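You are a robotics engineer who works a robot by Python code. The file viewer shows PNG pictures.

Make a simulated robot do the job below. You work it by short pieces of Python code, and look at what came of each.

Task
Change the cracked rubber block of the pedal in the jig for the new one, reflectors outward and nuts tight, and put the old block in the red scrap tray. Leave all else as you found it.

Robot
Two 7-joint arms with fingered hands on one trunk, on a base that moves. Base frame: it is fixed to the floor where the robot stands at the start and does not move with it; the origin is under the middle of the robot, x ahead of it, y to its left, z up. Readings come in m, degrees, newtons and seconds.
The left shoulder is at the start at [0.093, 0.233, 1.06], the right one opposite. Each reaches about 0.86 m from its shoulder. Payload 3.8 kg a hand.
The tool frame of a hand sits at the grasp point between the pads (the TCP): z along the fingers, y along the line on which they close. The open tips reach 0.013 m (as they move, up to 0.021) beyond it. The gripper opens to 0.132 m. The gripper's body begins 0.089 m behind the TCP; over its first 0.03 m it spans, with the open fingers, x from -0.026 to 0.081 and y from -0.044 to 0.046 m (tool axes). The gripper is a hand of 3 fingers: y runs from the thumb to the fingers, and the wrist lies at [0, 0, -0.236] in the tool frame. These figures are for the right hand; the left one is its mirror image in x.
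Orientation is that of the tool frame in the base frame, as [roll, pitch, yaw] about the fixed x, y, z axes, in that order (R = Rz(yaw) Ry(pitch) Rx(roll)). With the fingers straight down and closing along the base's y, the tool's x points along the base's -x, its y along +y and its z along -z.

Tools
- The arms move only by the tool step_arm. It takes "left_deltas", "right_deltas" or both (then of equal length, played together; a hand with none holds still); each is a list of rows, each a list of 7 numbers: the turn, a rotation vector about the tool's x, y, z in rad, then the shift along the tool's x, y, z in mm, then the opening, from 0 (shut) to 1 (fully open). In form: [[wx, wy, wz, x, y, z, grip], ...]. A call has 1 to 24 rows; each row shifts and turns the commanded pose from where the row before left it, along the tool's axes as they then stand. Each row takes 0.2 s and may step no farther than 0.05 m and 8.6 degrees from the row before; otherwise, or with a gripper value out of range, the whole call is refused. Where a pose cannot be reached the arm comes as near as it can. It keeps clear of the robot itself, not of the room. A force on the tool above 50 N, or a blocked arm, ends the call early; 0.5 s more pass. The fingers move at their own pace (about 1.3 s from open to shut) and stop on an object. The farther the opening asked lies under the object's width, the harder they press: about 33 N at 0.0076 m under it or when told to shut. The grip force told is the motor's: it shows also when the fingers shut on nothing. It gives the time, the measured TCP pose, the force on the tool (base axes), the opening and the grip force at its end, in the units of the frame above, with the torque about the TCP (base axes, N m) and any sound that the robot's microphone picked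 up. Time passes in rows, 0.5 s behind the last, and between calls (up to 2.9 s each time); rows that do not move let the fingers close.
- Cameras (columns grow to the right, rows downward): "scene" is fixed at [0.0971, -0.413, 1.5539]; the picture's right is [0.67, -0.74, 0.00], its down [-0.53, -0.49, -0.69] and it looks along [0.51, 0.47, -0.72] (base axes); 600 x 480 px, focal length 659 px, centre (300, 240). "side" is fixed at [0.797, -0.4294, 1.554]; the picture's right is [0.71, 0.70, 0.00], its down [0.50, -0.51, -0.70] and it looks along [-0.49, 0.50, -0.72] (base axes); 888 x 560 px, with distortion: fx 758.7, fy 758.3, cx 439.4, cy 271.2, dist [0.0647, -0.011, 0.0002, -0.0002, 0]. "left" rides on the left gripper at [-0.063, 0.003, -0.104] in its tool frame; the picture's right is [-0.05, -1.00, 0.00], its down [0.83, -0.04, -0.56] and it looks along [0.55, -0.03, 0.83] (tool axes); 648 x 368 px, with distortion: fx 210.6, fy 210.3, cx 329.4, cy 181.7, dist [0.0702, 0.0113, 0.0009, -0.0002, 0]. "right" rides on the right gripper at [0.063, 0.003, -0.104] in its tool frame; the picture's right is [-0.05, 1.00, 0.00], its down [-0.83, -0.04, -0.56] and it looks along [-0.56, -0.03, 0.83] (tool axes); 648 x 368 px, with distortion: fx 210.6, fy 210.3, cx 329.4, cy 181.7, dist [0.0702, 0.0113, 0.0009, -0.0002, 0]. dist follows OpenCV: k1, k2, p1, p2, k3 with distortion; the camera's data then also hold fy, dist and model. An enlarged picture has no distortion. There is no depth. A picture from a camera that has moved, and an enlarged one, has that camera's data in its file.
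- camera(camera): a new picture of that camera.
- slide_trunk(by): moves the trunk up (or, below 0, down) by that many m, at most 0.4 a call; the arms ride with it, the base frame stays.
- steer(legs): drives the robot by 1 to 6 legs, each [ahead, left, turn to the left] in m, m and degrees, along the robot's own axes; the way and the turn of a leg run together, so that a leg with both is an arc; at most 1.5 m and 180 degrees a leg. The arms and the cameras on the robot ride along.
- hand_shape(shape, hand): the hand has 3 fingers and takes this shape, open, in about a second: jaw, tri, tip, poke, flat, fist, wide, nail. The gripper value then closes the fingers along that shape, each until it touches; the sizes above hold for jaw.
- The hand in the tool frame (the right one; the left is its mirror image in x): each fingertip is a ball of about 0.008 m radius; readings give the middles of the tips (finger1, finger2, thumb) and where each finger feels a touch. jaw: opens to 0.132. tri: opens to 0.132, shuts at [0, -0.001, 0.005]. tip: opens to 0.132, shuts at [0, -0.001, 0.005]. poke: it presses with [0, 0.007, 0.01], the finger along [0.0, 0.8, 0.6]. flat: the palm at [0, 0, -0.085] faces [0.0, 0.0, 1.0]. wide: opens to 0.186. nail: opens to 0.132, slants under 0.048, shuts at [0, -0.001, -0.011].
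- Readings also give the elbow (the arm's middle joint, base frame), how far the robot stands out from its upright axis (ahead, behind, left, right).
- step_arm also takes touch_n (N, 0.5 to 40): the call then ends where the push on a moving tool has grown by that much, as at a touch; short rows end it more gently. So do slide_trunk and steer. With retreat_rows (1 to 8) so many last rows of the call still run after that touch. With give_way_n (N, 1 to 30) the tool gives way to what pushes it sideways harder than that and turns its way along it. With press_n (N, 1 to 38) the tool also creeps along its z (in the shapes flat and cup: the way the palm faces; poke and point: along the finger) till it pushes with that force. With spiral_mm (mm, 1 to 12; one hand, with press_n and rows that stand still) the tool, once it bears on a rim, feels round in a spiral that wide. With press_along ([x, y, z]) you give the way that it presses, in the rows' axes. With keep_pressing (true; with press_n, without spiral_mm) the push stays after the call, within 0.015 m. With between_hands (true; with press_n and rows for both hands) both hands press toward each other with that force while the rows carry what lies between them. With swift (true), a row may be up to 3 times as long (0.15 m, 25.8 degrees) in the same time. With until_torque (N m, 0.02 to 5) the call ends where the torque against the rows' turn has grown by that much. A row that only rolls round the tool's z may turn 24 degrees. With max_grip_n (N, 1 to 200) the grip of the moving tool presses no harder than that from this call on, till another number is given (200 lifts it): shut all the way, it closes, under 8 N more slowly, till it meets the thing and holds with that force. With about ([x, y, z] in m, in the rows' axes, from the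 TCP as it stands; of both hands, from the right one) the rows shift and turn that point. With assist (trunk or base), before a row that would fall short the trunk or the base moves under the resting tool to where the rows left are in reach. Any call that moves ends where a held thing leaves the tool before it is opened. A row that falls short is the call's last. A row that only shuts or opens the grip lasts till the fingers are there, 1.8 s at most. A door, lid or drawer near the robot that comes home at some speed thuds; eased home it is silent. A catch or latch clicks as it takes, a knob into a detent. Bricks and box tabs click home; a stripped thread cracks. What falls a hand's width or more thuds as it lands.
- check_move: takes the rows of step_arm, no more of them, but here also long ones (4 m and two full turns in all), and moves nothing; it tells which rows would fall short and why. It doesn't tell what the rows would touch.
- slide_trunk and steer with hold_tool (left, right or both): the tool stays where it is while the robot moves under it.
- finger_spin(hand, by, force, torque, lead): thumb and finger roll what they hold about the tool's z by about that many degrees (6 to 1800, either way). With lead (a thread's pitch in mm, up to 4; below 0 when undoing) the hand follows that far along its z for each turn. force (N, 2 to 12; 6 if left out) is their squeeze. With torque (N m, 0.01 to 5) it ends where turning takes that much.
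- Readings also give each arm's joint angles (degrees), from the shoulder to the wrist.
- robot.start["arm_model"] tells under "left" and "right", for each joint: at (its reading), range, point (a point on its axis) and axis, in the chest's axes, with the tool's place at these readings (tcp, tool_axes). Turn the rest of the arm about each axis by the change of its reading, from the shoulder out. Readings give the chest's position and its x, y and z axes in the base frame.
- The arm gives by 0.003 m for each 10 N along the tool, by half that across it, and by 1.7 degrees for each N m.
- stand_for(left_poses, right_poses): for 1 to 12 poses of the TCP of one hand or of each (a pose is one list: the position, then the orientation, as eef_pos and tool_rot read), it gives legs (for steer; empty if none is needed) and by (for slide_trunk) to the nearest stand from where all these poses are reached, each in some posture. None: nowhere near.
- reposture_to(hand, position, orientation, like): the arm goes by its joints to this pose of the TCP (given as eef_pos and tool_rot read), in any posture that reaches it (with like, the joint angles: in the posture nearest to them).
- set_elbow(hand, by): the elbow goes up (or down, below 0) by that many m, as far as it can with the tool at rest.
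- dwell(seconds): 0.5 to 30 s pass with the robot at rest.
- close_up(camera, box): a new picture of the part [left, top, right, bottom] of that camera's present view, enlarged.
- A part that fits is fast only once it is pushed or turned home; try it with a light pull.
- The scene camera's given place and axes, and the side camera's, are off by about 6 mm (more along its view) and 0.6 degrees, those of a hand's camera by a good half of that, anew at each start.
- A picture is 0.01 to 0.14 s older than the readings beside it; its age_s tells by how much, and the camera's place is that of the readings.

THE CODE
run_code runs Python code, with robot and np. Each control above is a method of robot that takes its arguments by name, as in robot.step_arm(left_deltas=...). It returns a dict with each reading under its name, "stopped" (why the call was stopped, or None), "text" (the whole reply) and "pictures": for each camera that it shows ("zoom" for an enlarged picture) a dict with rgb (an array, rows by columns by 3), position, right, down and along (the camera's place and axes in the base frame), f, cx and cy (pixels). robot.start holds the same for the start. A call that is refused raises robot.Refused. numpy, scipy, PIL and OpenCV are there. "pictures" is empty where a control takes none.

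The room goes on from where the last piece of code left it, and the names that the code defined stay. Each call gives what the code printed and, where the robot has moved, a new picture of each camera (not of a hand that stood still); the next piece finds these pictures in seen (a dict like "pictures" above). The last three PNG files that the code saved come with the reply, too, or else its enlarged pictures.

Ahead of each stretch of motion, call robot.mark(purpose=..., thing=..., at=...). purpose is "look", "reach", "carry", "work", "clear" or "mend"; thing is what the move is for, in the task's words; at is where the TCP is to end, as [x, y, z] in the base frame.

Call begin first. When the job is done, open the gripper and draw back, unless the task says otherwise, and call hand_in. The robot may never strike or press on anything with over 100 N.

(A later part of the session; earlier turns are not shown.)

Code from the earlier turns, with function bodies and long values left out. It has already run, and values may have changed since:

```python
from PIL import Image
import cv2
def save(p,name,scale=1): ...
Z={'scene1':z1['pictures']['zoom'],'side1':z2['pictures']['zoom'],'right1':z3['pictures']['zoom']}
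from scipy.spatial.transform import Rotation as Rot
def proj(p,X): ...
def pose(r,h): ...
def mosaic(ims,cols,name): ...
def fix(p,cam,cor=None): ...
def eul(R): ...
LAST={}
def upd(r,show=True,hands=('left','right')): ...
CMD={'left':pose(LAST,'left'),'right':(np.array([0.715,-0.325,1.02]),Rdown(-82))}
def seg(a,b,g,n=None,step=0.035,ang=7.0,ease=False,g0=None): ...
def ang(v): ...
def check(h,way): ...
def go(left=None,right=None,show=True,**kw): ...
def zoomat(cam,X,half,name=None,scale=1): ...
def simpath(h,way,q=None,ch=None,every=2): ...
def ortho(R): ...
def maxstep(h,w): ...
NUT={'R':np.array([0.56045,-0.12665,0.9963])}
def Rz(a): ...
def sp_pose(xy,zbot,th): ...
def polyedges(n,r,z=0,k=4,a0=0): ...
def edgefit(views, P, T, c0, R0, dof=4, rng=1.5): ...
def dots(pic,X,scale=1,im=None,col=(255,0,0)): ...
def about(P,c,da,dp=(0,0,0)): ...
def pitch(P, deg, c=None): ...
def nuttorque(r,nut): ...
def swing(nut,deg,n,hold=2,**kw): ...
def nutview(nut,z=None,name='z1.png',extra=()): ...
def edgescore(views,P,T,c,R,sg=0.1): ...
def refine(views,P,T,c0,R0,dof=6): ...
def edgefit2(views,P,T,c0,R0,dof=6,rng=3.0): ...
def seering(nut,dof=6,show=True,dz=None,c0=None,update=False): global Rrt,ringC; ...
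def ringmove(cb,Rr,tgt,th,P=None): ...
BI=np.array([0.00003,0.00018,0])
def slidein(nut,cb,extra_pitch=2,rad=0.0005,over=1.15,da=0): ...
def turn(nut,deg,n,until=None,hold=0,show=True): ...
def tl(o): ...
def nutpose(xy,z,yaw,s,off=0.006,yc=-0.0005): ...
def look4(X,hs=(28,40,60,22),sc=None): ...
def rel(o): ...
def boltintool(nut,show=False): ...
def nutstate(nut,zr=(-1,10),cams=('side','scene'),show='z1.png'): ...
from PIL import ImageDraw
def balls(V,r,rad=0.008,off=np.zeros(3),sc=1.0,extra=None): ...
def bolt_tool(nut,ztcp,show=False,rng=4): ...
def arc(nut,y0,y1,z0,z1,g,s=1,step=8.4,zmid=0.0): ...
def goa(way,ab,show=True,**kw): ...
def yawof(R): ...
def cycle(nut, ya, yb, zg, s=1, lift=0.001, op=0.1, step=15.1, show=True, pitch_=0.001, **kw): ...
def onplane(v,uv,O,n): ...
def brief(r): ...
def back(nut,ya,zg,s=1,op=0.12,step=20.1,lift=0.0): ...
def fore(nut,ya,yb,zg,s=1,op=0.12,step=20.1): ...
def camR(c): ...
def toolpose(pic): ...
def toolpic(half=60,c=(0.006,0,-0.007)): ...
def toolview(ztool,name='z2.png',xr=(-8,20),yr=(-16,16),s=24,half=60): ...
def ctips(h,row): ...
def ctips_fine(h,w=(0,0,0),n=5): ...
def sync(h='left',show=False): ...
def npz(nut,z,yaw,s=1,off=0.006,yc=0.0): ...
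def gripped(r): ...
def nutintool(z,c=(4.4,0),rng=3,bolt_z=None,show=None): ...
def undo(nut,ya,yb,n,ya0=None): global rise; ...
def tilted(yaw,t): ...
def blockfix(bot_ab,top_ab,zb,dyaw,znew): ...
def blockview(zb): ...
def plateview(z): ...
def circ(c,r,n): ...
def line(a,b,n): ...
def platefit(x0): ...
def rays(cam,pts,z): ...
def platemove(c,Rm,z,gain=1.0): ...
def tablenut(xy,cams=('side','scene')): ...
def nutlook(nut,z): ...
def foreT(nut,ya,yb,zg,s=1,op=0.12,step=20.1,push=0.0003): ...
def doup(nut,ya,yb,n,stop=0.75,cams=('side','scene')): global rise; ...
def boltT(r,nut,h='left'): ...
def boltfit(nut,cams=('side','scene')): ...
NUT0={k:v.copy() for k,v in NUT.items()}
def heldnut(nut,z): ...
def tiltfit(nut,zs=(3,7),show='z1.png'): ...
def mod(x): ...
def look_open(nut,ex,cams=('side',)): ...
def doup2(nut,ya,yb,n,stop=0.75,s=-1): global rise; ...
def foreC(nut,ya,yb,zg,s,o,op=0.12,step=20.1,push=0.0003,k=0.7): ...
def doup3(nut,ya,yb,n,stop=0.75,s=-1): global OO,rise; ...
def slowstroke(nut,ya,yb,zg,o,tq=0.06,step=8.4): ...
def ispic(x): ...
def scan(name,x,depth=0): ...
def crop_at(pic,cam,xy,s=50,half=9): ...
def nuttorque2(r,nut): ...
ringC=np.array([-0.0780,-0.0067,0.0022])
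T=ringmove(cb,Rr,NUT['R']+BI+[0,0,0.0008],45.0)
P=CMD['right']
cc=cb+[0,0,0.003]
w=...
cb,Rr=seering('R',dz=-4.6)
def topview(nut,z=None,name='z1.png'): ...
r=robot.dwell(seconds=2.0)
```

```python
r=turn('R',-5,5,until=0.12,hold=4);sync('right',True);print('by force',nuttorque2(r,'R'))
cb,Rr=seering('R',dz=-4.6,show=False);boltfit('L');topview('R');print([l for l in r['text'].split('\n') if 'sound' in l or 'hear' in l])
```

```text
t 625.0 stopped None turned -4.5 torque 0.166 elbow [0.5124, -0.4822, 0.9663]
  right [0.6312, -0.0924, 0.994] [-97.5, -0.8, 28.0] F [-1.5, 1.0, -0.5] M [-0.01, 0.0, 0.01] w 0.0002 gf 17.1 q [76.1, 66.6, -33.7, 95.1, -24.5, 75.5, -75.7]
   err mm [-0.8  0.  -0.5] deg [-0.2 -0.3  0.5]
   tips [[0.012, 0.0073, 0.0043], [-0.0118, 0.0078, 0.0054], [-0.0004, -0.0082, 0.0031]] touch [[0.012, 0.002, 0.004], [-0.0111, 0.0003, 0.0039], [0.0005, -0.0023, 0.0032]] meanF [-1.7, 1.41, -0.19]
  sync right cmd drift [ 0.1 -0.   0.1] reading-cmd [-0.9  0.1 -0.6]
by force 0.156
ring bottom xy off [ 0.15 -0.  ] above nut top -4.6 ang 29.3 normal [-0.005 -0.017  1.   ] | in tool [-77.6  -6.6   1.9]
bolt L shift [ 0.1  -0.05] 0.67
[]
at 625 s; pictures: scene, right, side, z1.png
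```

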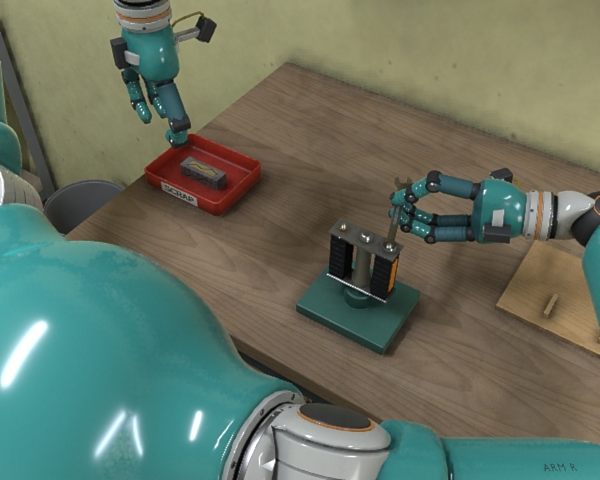

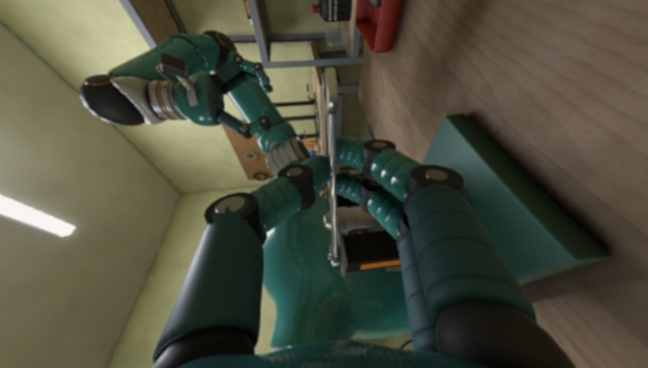

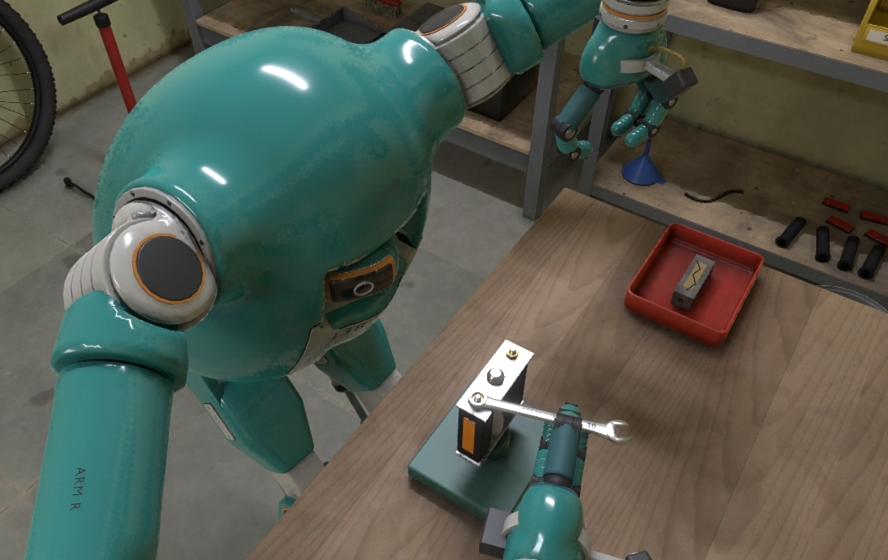

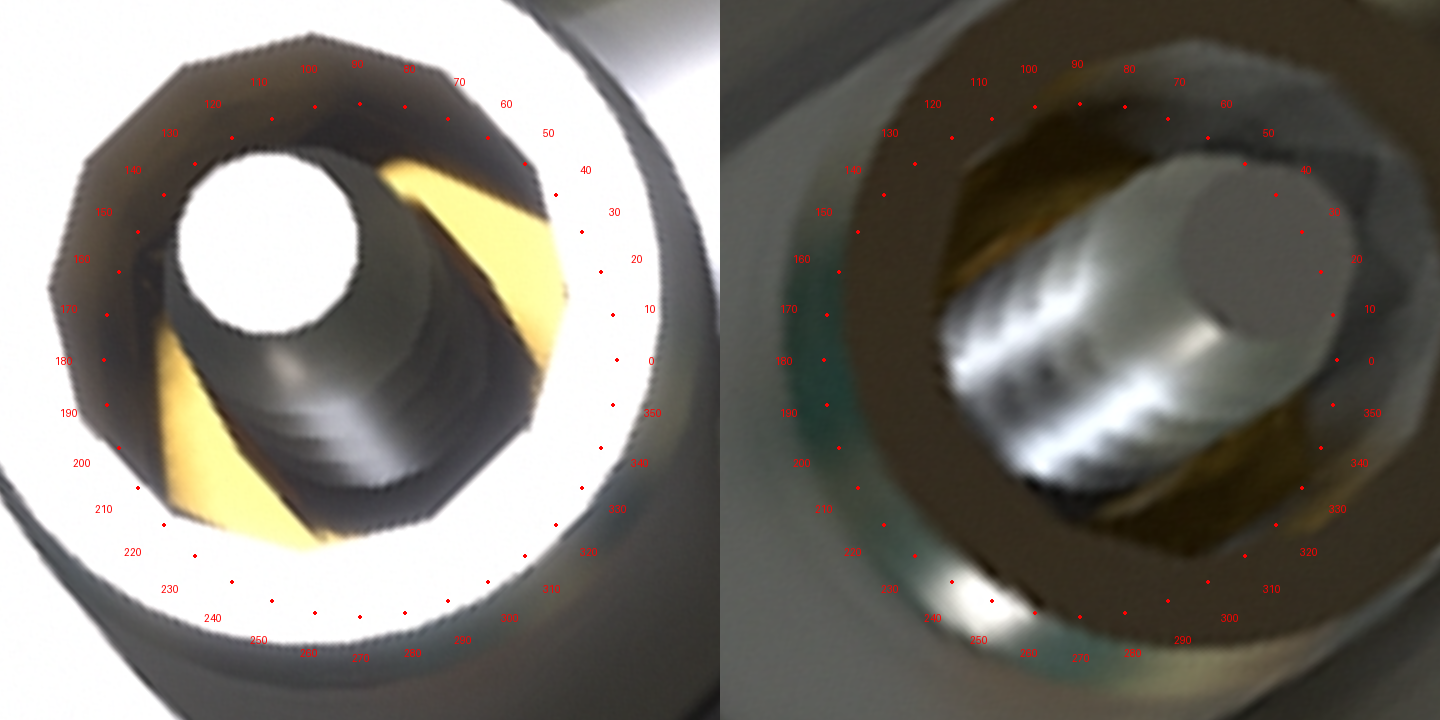

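```python
r=turn('R',-10,6,until=0.12,hold=4);sync('right',True);print('by force',nuttorque2(r,'R'))
if r['stopped'] is None and nuttorque2(r,'R')<0.27:
    r=turn('R',-9,6,until=0.12,hold=4);sync('right',True);print('by force',nuttorque2(r,'R'))
cb,Rr=seering('R',dz=-4.6,show=False);boltfit('L');topview('R');print([l for l in r['text'].split('\n') if 'sound' in l or 'hear' in l])
```

```text
t 627.1 stopped None turned -9.6 torque 0.184 elbow [0.4812, -0.5156, 0.9795]
  right [0.6358, -0.1052, 0.9947] [-97.5, -0.9, 17.9] F [-1.6, 1.5, -2.2] M [-0.01, 0.0, 0.03] w 0.0002 gf 16.9 q [69.7, 74.2, -30.6, 102.8, -22.6, 64.3, -76.0]
   err mm [-1.1  0.1  0.1] deg [-0.2 -0.3  0.4]
   tips [[0.012, 0.0073, 0.0043], [-0.0118, 0.0078, 0.0054], [-0.0004, -0.0082, 0.0031]] touch [[0.0116, 0.0027, 0.0034], [-0.0114, 0.0015, 0.0033], [-0.0008, -0.0022, 0.0043]] meanF [-2.55, 1.34, -1.14]
  sync right cmd drift [0.  0.2 0. ] reading-cmd [-1.1 -0.1  0.1]
by force 0.154
t 629.2 stopped None turned -8.4 torque 0.208 elbow [0.448, -0.5448, 0.9938]
  right [0.6371, -0.1165, 0.9943] [-97.4, -0.8, 9.1] F [-1.5, 2.0, 0.0] M [0.03, -0.03, -0.01] w 0.0002 gf 16.6 q [61.9, 80.3, -25.9, 109.4, -20.6, 54.5, -76.6]
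   err mm [-2.2  0.7 -0.3] deg [-0.2 -0.2  0.6]
   tips [[0.012, 0.0073, 0.0043], [-0.0118, 0.0078, 0.0054], [-0.0004, -0.0082, 0.0031]] touch [[0.0115, 0.0019, 0.0035], [-0.0117, 0.0011, 0.0039], [-0.0001, -0.0017, 0.0037]] meanF [-1.28, 2.7, -0.68]
  sync right cmd drift [ 0.1 -0.1  0. ] reading-cmd [-2.3  0.9 -0.3]
by force 0.218
ring bottom xy off [0.15 0.02] above nut top -4.63 ang 9.3 normal [-0.01 -0.02  1.  ] | in tool [-76.4  -6.2   1.4]
bolt L shift [ 0.1  -0.05] 0.66
[]
at 629 s; pictures: scene, right, side, z1.png
```

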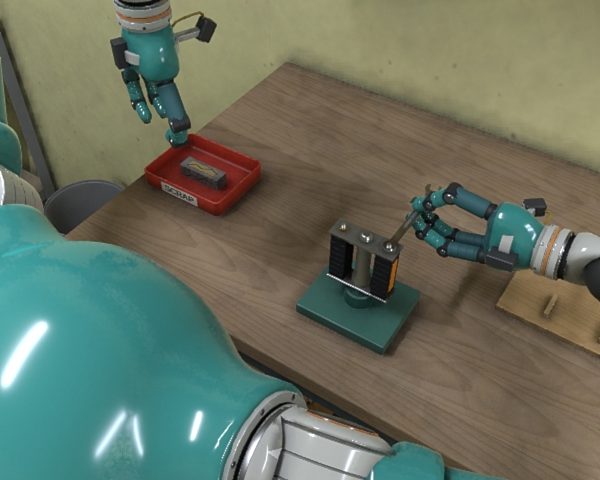

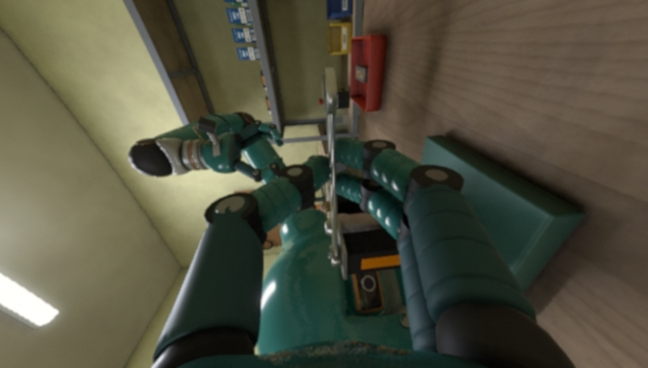

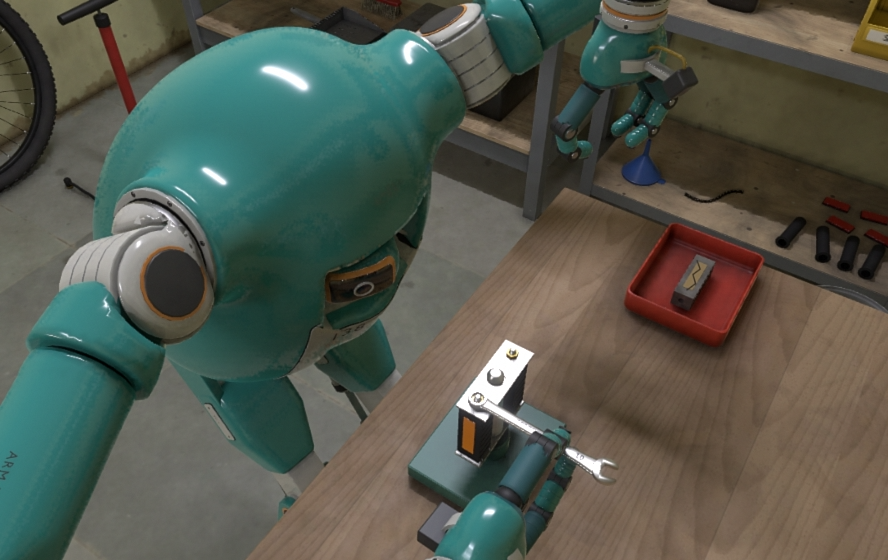

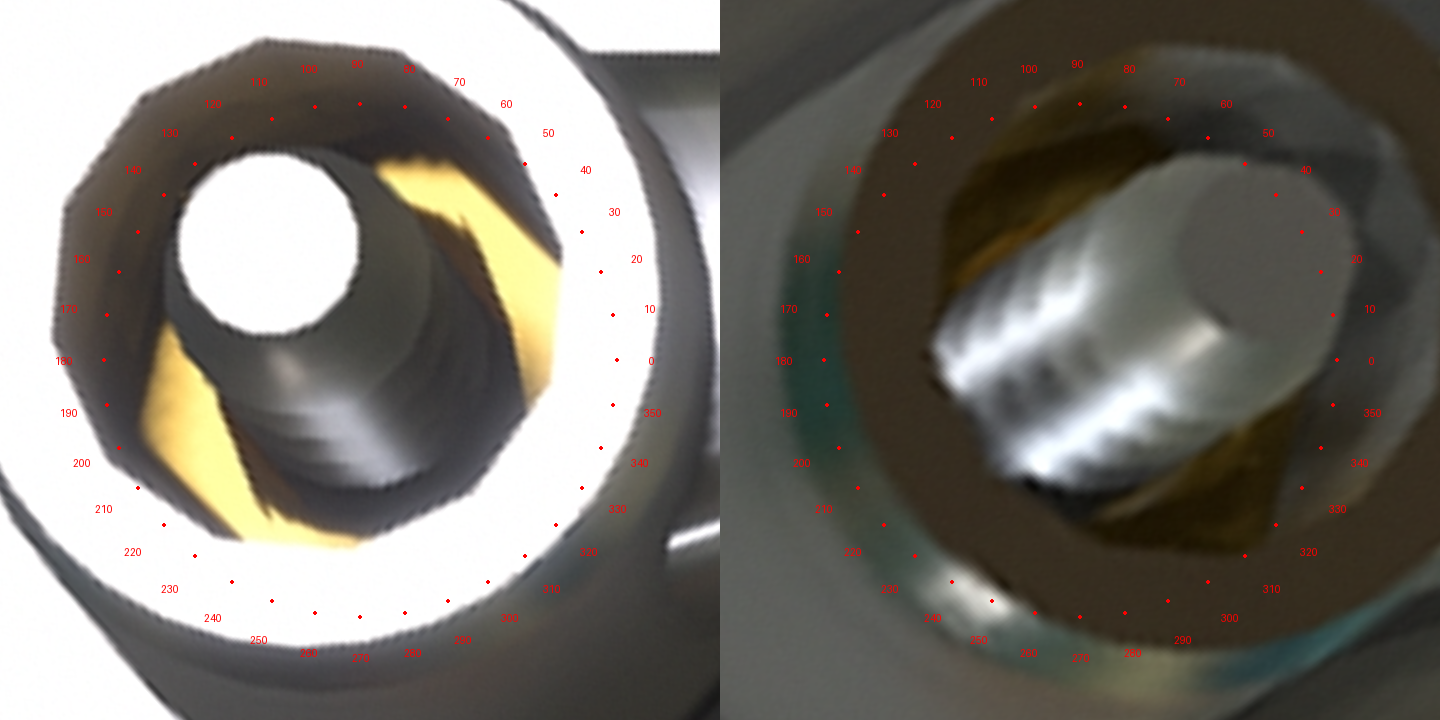

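```python
r=turn('R',-7,7,until=0.09,hold=4);sync('right',True);print('by force',nuttorque2(r,'R'))
cb,Rr=seering('R',dz=-4.6,show=False);boltfit('L');topview('R');print([l for l in r['text'].split('\n') if 'sound' in l or 'hear' in l])
```

```text
t 631.5 stopped None turned -6.3 torque 0.16 elbow [0.4235, -0.5596, 1.0051]
  right [0.6385, -0.1264, 0.9955] [-97.5, -0.8, 2.2] F [0.3, 3.3, -0.6] M [0.03, -0.04, -0.03] w 0.0002 gf 17.1 q [54.5, 85.2, -21.1, 114.8, -18.3, 46.2, -77.8]
   err mm [-1.4  0.6  0.9] deg [-0.3 -0.2  0.7]
   tips [[0.012, 0.0073, 0.0043], [-0.0118, 0.0078, 0.0054], [-0.0004, -0.0082, 0.0031]] touch [[0.0126, 0.0025, 0.003], [-0.011, 0.0014, 0.0047], [0.0001, -0.003, 0.0036]] meanF [-0.63, 2.46, -0.3]
  sync right cmd drift [0.1 0.1 0.1] reading-cmd [-1.5  0.5  0.8]
by force 0.19
ring bottom xy off [0.17 0.  ] above nut top -4.64 ang 4.0 normal [-0.009 -0.019  1.   ] | in tool [-77.1  -5.1   2.3]
bolt L shift [ 0.1  -0.05] 0.66
[]
at 632 s; pictures: scene, right, side, z1.png
```

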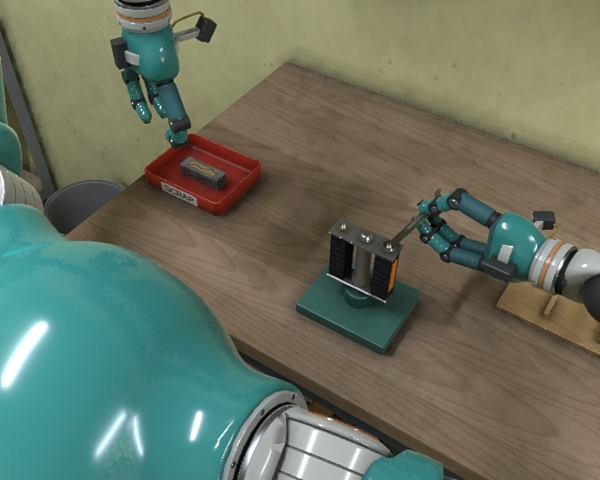

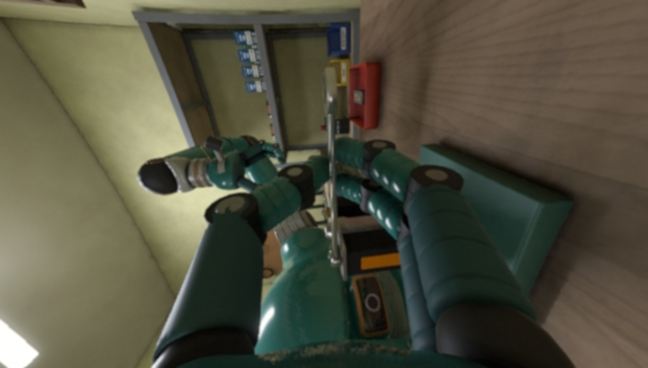

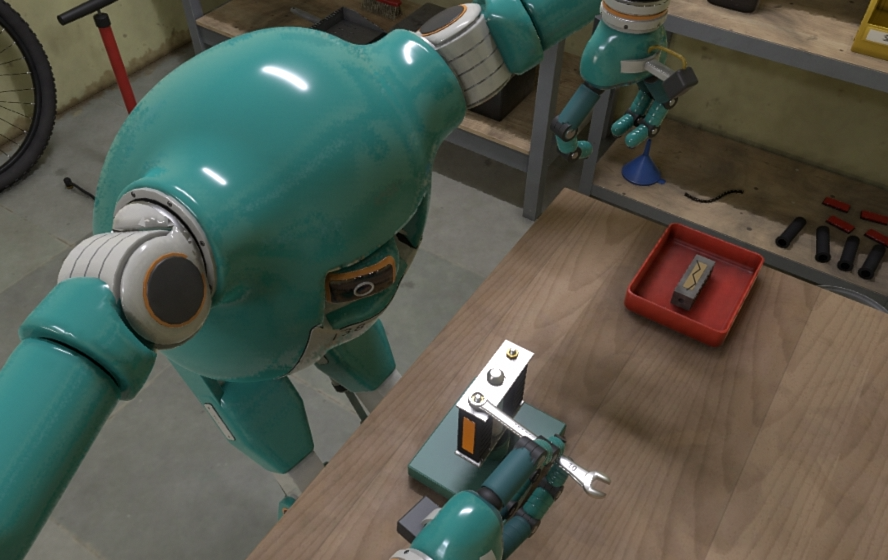

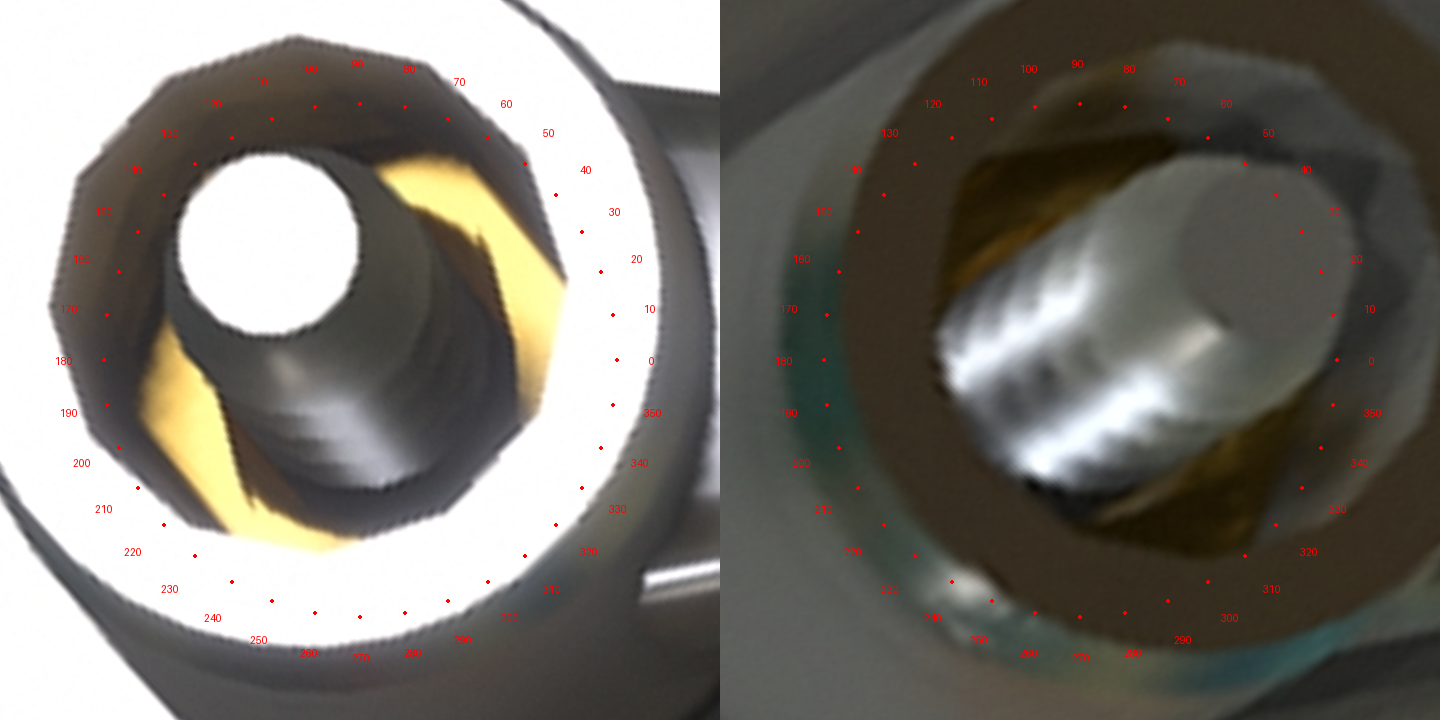

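```python
robot.mark(purpose='carry',thing='spanner onto the left nut',at=[float(x) for x in sp_pose(NUT['L'][:2],NUT['L'][2]-0.004,53)[0]])
P=CMD['right'];er=np.array([np.cos(np.radians(8)),np.sin(np.radians(8)),0])
P1=about(P,NUT['R'],6.0);P1=(P1[0]-er*0.0002,P1[1])
w=[(*about(P,NUT['R'],3.0),0),(*P1,0)]
for d,dz in ((2,0.0),(4,0.0005),(6,0.001),(7.5,0.002),(8,0.0035),(8,0.005)):
    Q=pitch(P1,-d);w.append((Q[0]+[0,0,dz],Q[1],0))
r=go(right=w+[w[-1]]*2,touch_n=5);sync('right',True)
p,R=pose(LAST,'right');print(p+R@ringC)
hz=zoomat('right',NUT['R'],35);save(hz,'z2.png',1.5)
mosaic([Image.fromarray(zoomat('scene',NUT['R']+[0,0,0.005],18)['rgb']),Image.fromarray(zoomat('side',NUT['R']+[0,0,0.005],30)['rgb'])],2,'z1.png')
```

```text
t 633.7 stopped: None
  right [0.6395, -0.1186, 1.0005] [-97.6, 7.0, 7.8] F [0.2, 0.1, 0.4] M [-0.04, 0.0, 0.0] w 0.0002 gf 17.1 q [62.9, 81.9, -26.9, 109.6, -18.9, 54.1, -69.3]
   err mm [0.  0.1 0.8] deg [-0.3 -0.4  0.3]
   tips [[0.012, 0.0073, 0.0043], [-0.0118, 0.0078, 0.0054], [-0.0004, -0.0082, 0.0031]] touch [[0.0116, 0.001, 0.0034], [-0.0123, 0.0009, 0.0038], [-0.0004, -0.0016, 0.0044]] meanF [-0.19, 0.07, -0.19]
  sync right cmd drift [-0.2 -0.1  0. ] reading-cmd [0.2 0.1 0.7]
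[ 0.5627 -0.1272  1.0132]
at 634 s; pictures: scene, right, side, z2.png, z1.png
```

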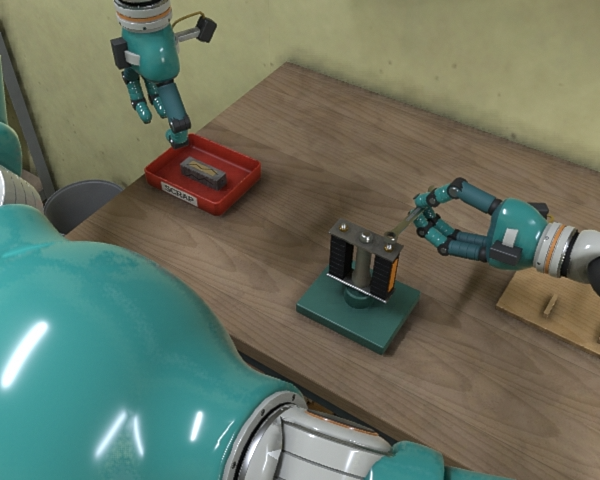

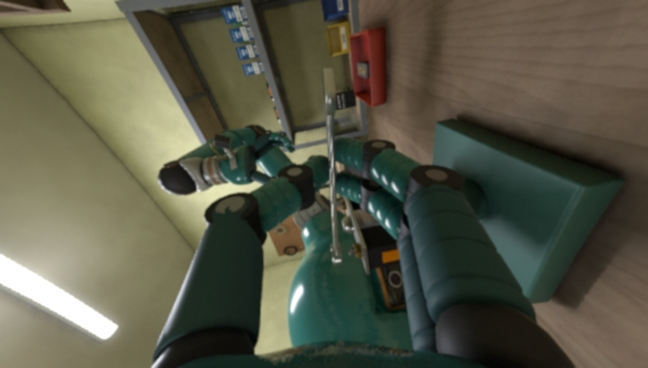

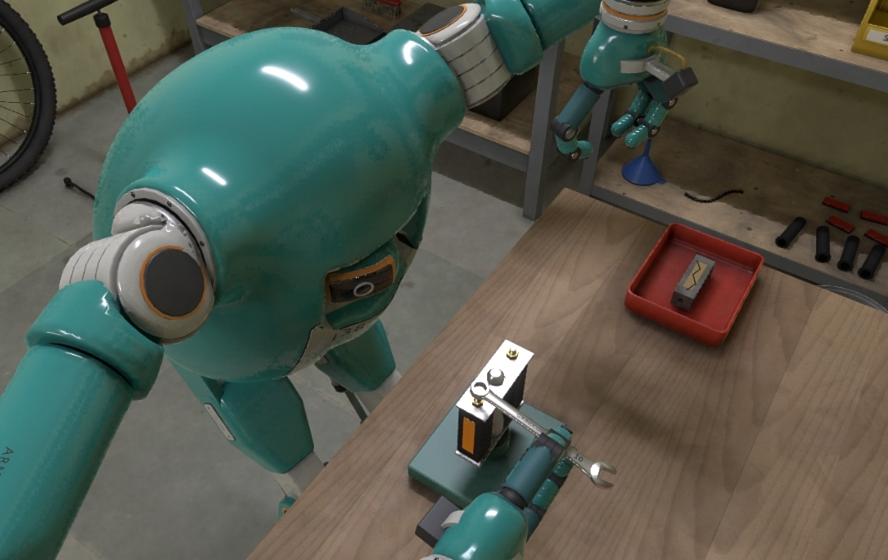

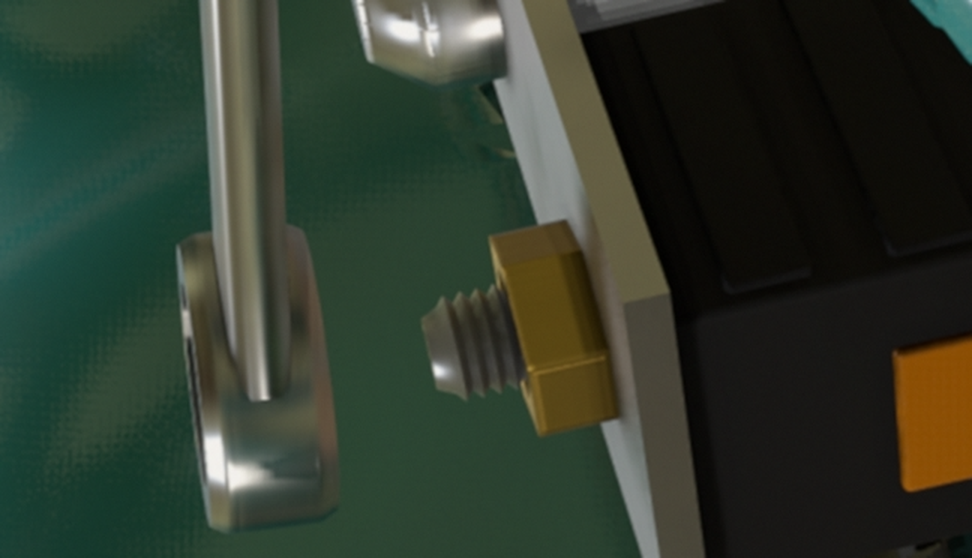

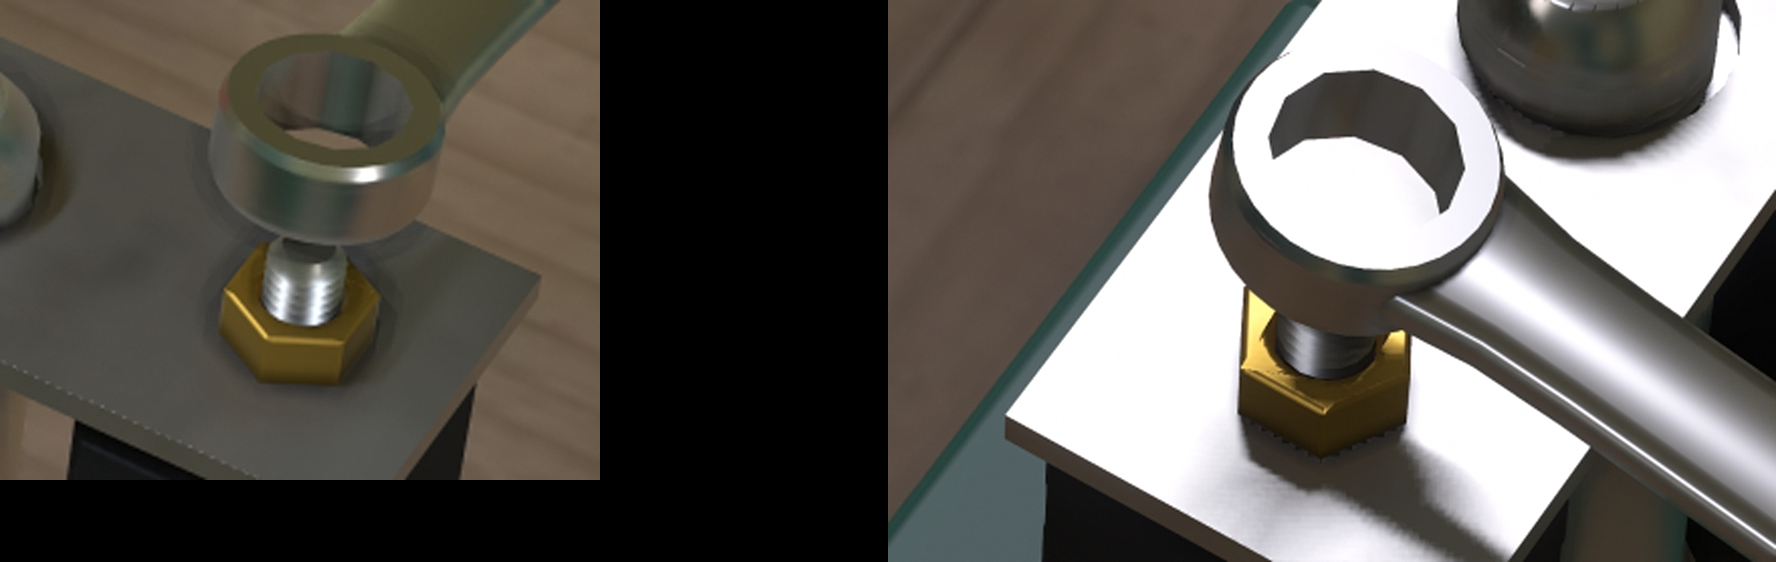

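```python
edgeR=zoomat('right',NUT['R'],20)
cb,Rr=seering('R',dz=10.0,update=True)
P=CMD['right'];th0=ang(Rr[:,0]);tg=NUT['L']+BI+[0,0,0.009]
w=[]
for i in range(1,10):
    s=i/9;s2=0.5*s+0.5*(3*s*s-2*s**3)
    c_=cb*(1-s2)+tg*s2+[0,0,0.008*np.sin(np.pi*s)]
    Rl_=Rot.from_rotvec(Rot.from_matrix(Rz(th0).T@Rr).as_rotvec()*max(0,1-i/4)).as_matrix()
    D=Rz(th0+(53-th0)*s)@Rl_@Rr.T;w.append((c_+D@(P[0]-cb),D@P[1],0))
w+=[w[-1]]*2
for q in w: print(np.round(q[0],3),np.round(eul(q[1])),'ring',np.round(q[0]+q[1]@ringC,3))
print(check('right',w));simpath('right',w,every=2)
```

```text
ring bottom xy off [0.61 0.38] above nut top 11.25 ang 8.0 normal [0.119 0.01  0.993] | in tool [-78.3  -5.4   2.5]
[ 0.638 -0.108  1.005] [-97.   6.  13.] ring [ 0.561 -0.121  1.017]
[ 0.635 -0.095  1.009] [-97.   4.  18.] ring [ 0.56  -0.115  1.019]
[ 0.632 -0.081  1.013] [-97.   2.  23.] ring [ 0.558 -0.108  1.021]
[ 0.627 -0.066  1.016] [-97.   1.  28.] ring [ 0.556 -0.1    1.022]
[ 0.622 -0.052  1.016] [-97.   1.  33.] ring [ 0.555 -0.091  1.021]
[ 0.617 -0.038  1.014] [-97.   1.  38.] ring [ 0.553 -0.083  1.02 ]
[ 0.611 -0.025  1.012] [-97.   1.  43.] ring [ 0.552 -0.076  1.018]
[ 0.606 -0.014  1.01 ] [-97.   1.  48.] ring [ 0.55  -0.07   1.015]
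[ 0.6   -0.005  1.007] [-97.   1.  53.] ring [ 0.55  -0.065  1.012]
[ 0.6   -0.005  1.007] [-97.   1.  53.] ring [ 0.55  -0.065  1.012]
[ 0.6   -0.005  1.007] [-97.   1.  53.] ring [ 0.55  -0.065  1.012]
every row is in reach
right fingertips at the last pose, as now bent (base frame): [[0.603, 0.006, 0.998], [0.589, -0.013, 0.999], [0.596, -0.003, 1.014]]
0 [ 0.638 -0.108  1.005] [ 68.  78. -29. 107. -21.  59. -69.] 0.0 elbow [ 0.47 -0.53  0.99] wrist [ 0.69 -0.34  1.03]
2 [ 0.632 -0.081  1.013] [ 77.  70. -33. 100. -24.  68. -70.] 0.0 elbow [ 0.51 -0.49  0.98] wrist [ 0.72 -0.3   1.04]
4 [ 0.622 -0.052  1.016] [ 84.  61. -37.  94. -25.  76. -71.] 0.0 elbow [ 0.54 -0.45  0.97] wrist [ 0.75 -0.25  1.05]
6 [ 0.611 -0.025  1.012] [ 89.  53. -41.  86. -26.  84. -72.] 0.0 elbow [ 0.57 -0.4   0.97] wrist [ 0.77 -0.2   1.04]
8 [ 0.6   -0.005  1.007] [ 94.  45. -44.  79. -26.  93. -74.] 0.0 elbow [ 0.59 -0.36  0.97] wrist [ 0.79 -0.15  1.04]
10 [ 0.6   -0.005  1.007] [ 94.  45. -44.  79. -26.  93. -74.] 0.0 elbow [ 0.59 -0.36  0.97] wrist [ 0.79 -0.15  1.04]
at 634 s; pictures: scene, side, z1.png, z2.png
```

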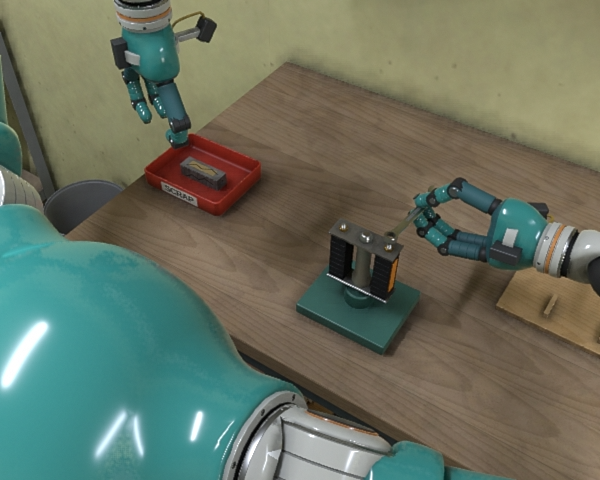

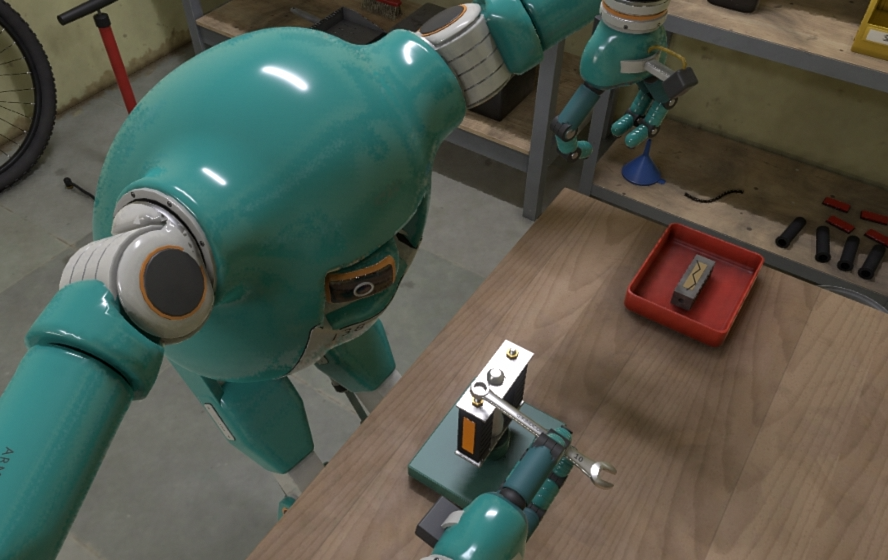

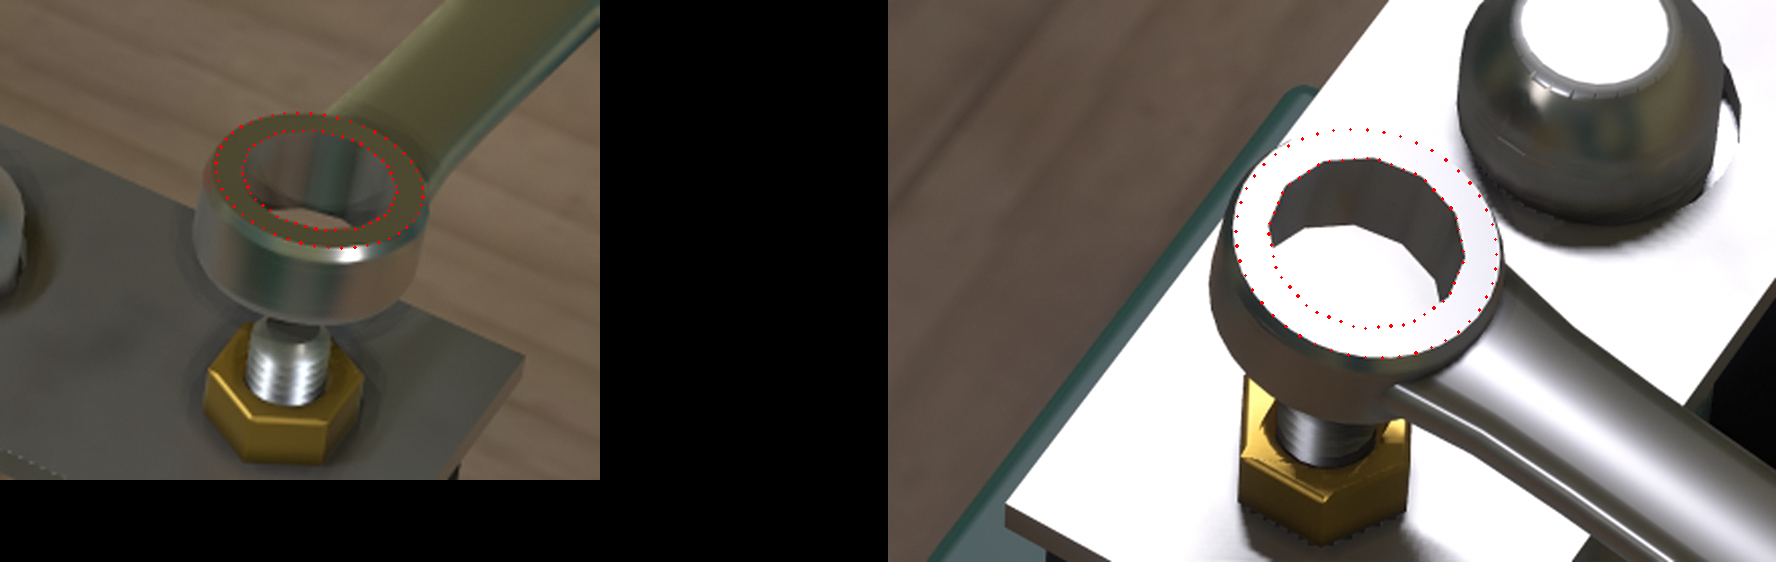

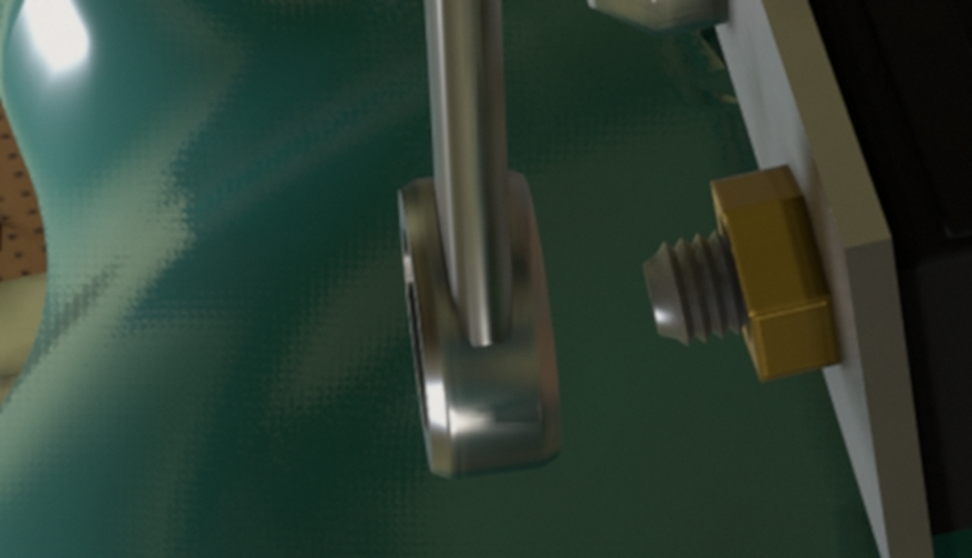

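```python
r=go(right=w);sync('right',True);print(r['right_elbow'])
NUT['L'][:2]=boltfit('L')[0];NUT['R'][:2]=boltfit('R')[0]
cb,Rr=seering('L',update=True)
nowR=zoomat('side',NUT['R']+[0,0,0.002],30)
mosaic([crop_at(Z['nutR_d'],'side',NUT0['R'][:2]),crop_at(nowR,'side',NUT['R'][:2])],2,'z3.png')
print(nutstate('L',zr=(-0.6,0.6),show=None),nutstate('R',zr=(-0.6,0.6),show=None))
```

```text
t 636.1 stopped: None
  right [0.598, -0.0064, 1.0071] [-97.8, 0.1, 52.9] F [-0.3, 1.5, 0.6] M [0.03, 0.01, -0.02] w 0.0002 gf 17.0 q [93.9, 45.4, -43.8, 78.7, -26.6, 93.0, -74.5]
   err mm [-1.7 -1.1  0.4] deg [ 0.1 -0.5  0.4]
   tips [[0.012, 0.0073, 0.0043], [-0.0118, 0.0078, 0.0054], [-0.0004, -0.0082, 0.0031]] touch [[0.0125, 0.0009, 0.0035], [-0.0114, 0.0008, 0.0043], [0.0004, -0.0021, 0.0037]] meanF [0.16, 0.03, -0.37]
  sync right cmd drift [-0.7 -0.2 -0.4] reading-cmd [-1.  -0.9  0.9]
[0.5858, -0.3587, 0.9709]
bolt L shift [ 0.74 -1.29] 0.29
bolt R shift [ 0.06 -0.09] 0.71
ring bottom xy off [-1.39  0.03] above nut top 8.0 ang 53.5 normal [-0.016 -0.005  1.   ] | in tool [-77.8  -4.7   2. ]
side vertical factor 0.569
side vertical factor 0.569
nut L rise mm 0.6 corner angle 49.0 score 0.5
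nut R rise mm 0.25 corner angle 12.0 score 0.96
(np.float64(0.5999999999999999), np.float64(49.0)) (np.float64(0.25), np.float64(12.0))
at 636 s; pictures: scene, right, side, z1.png, z2.png, z3.png
```

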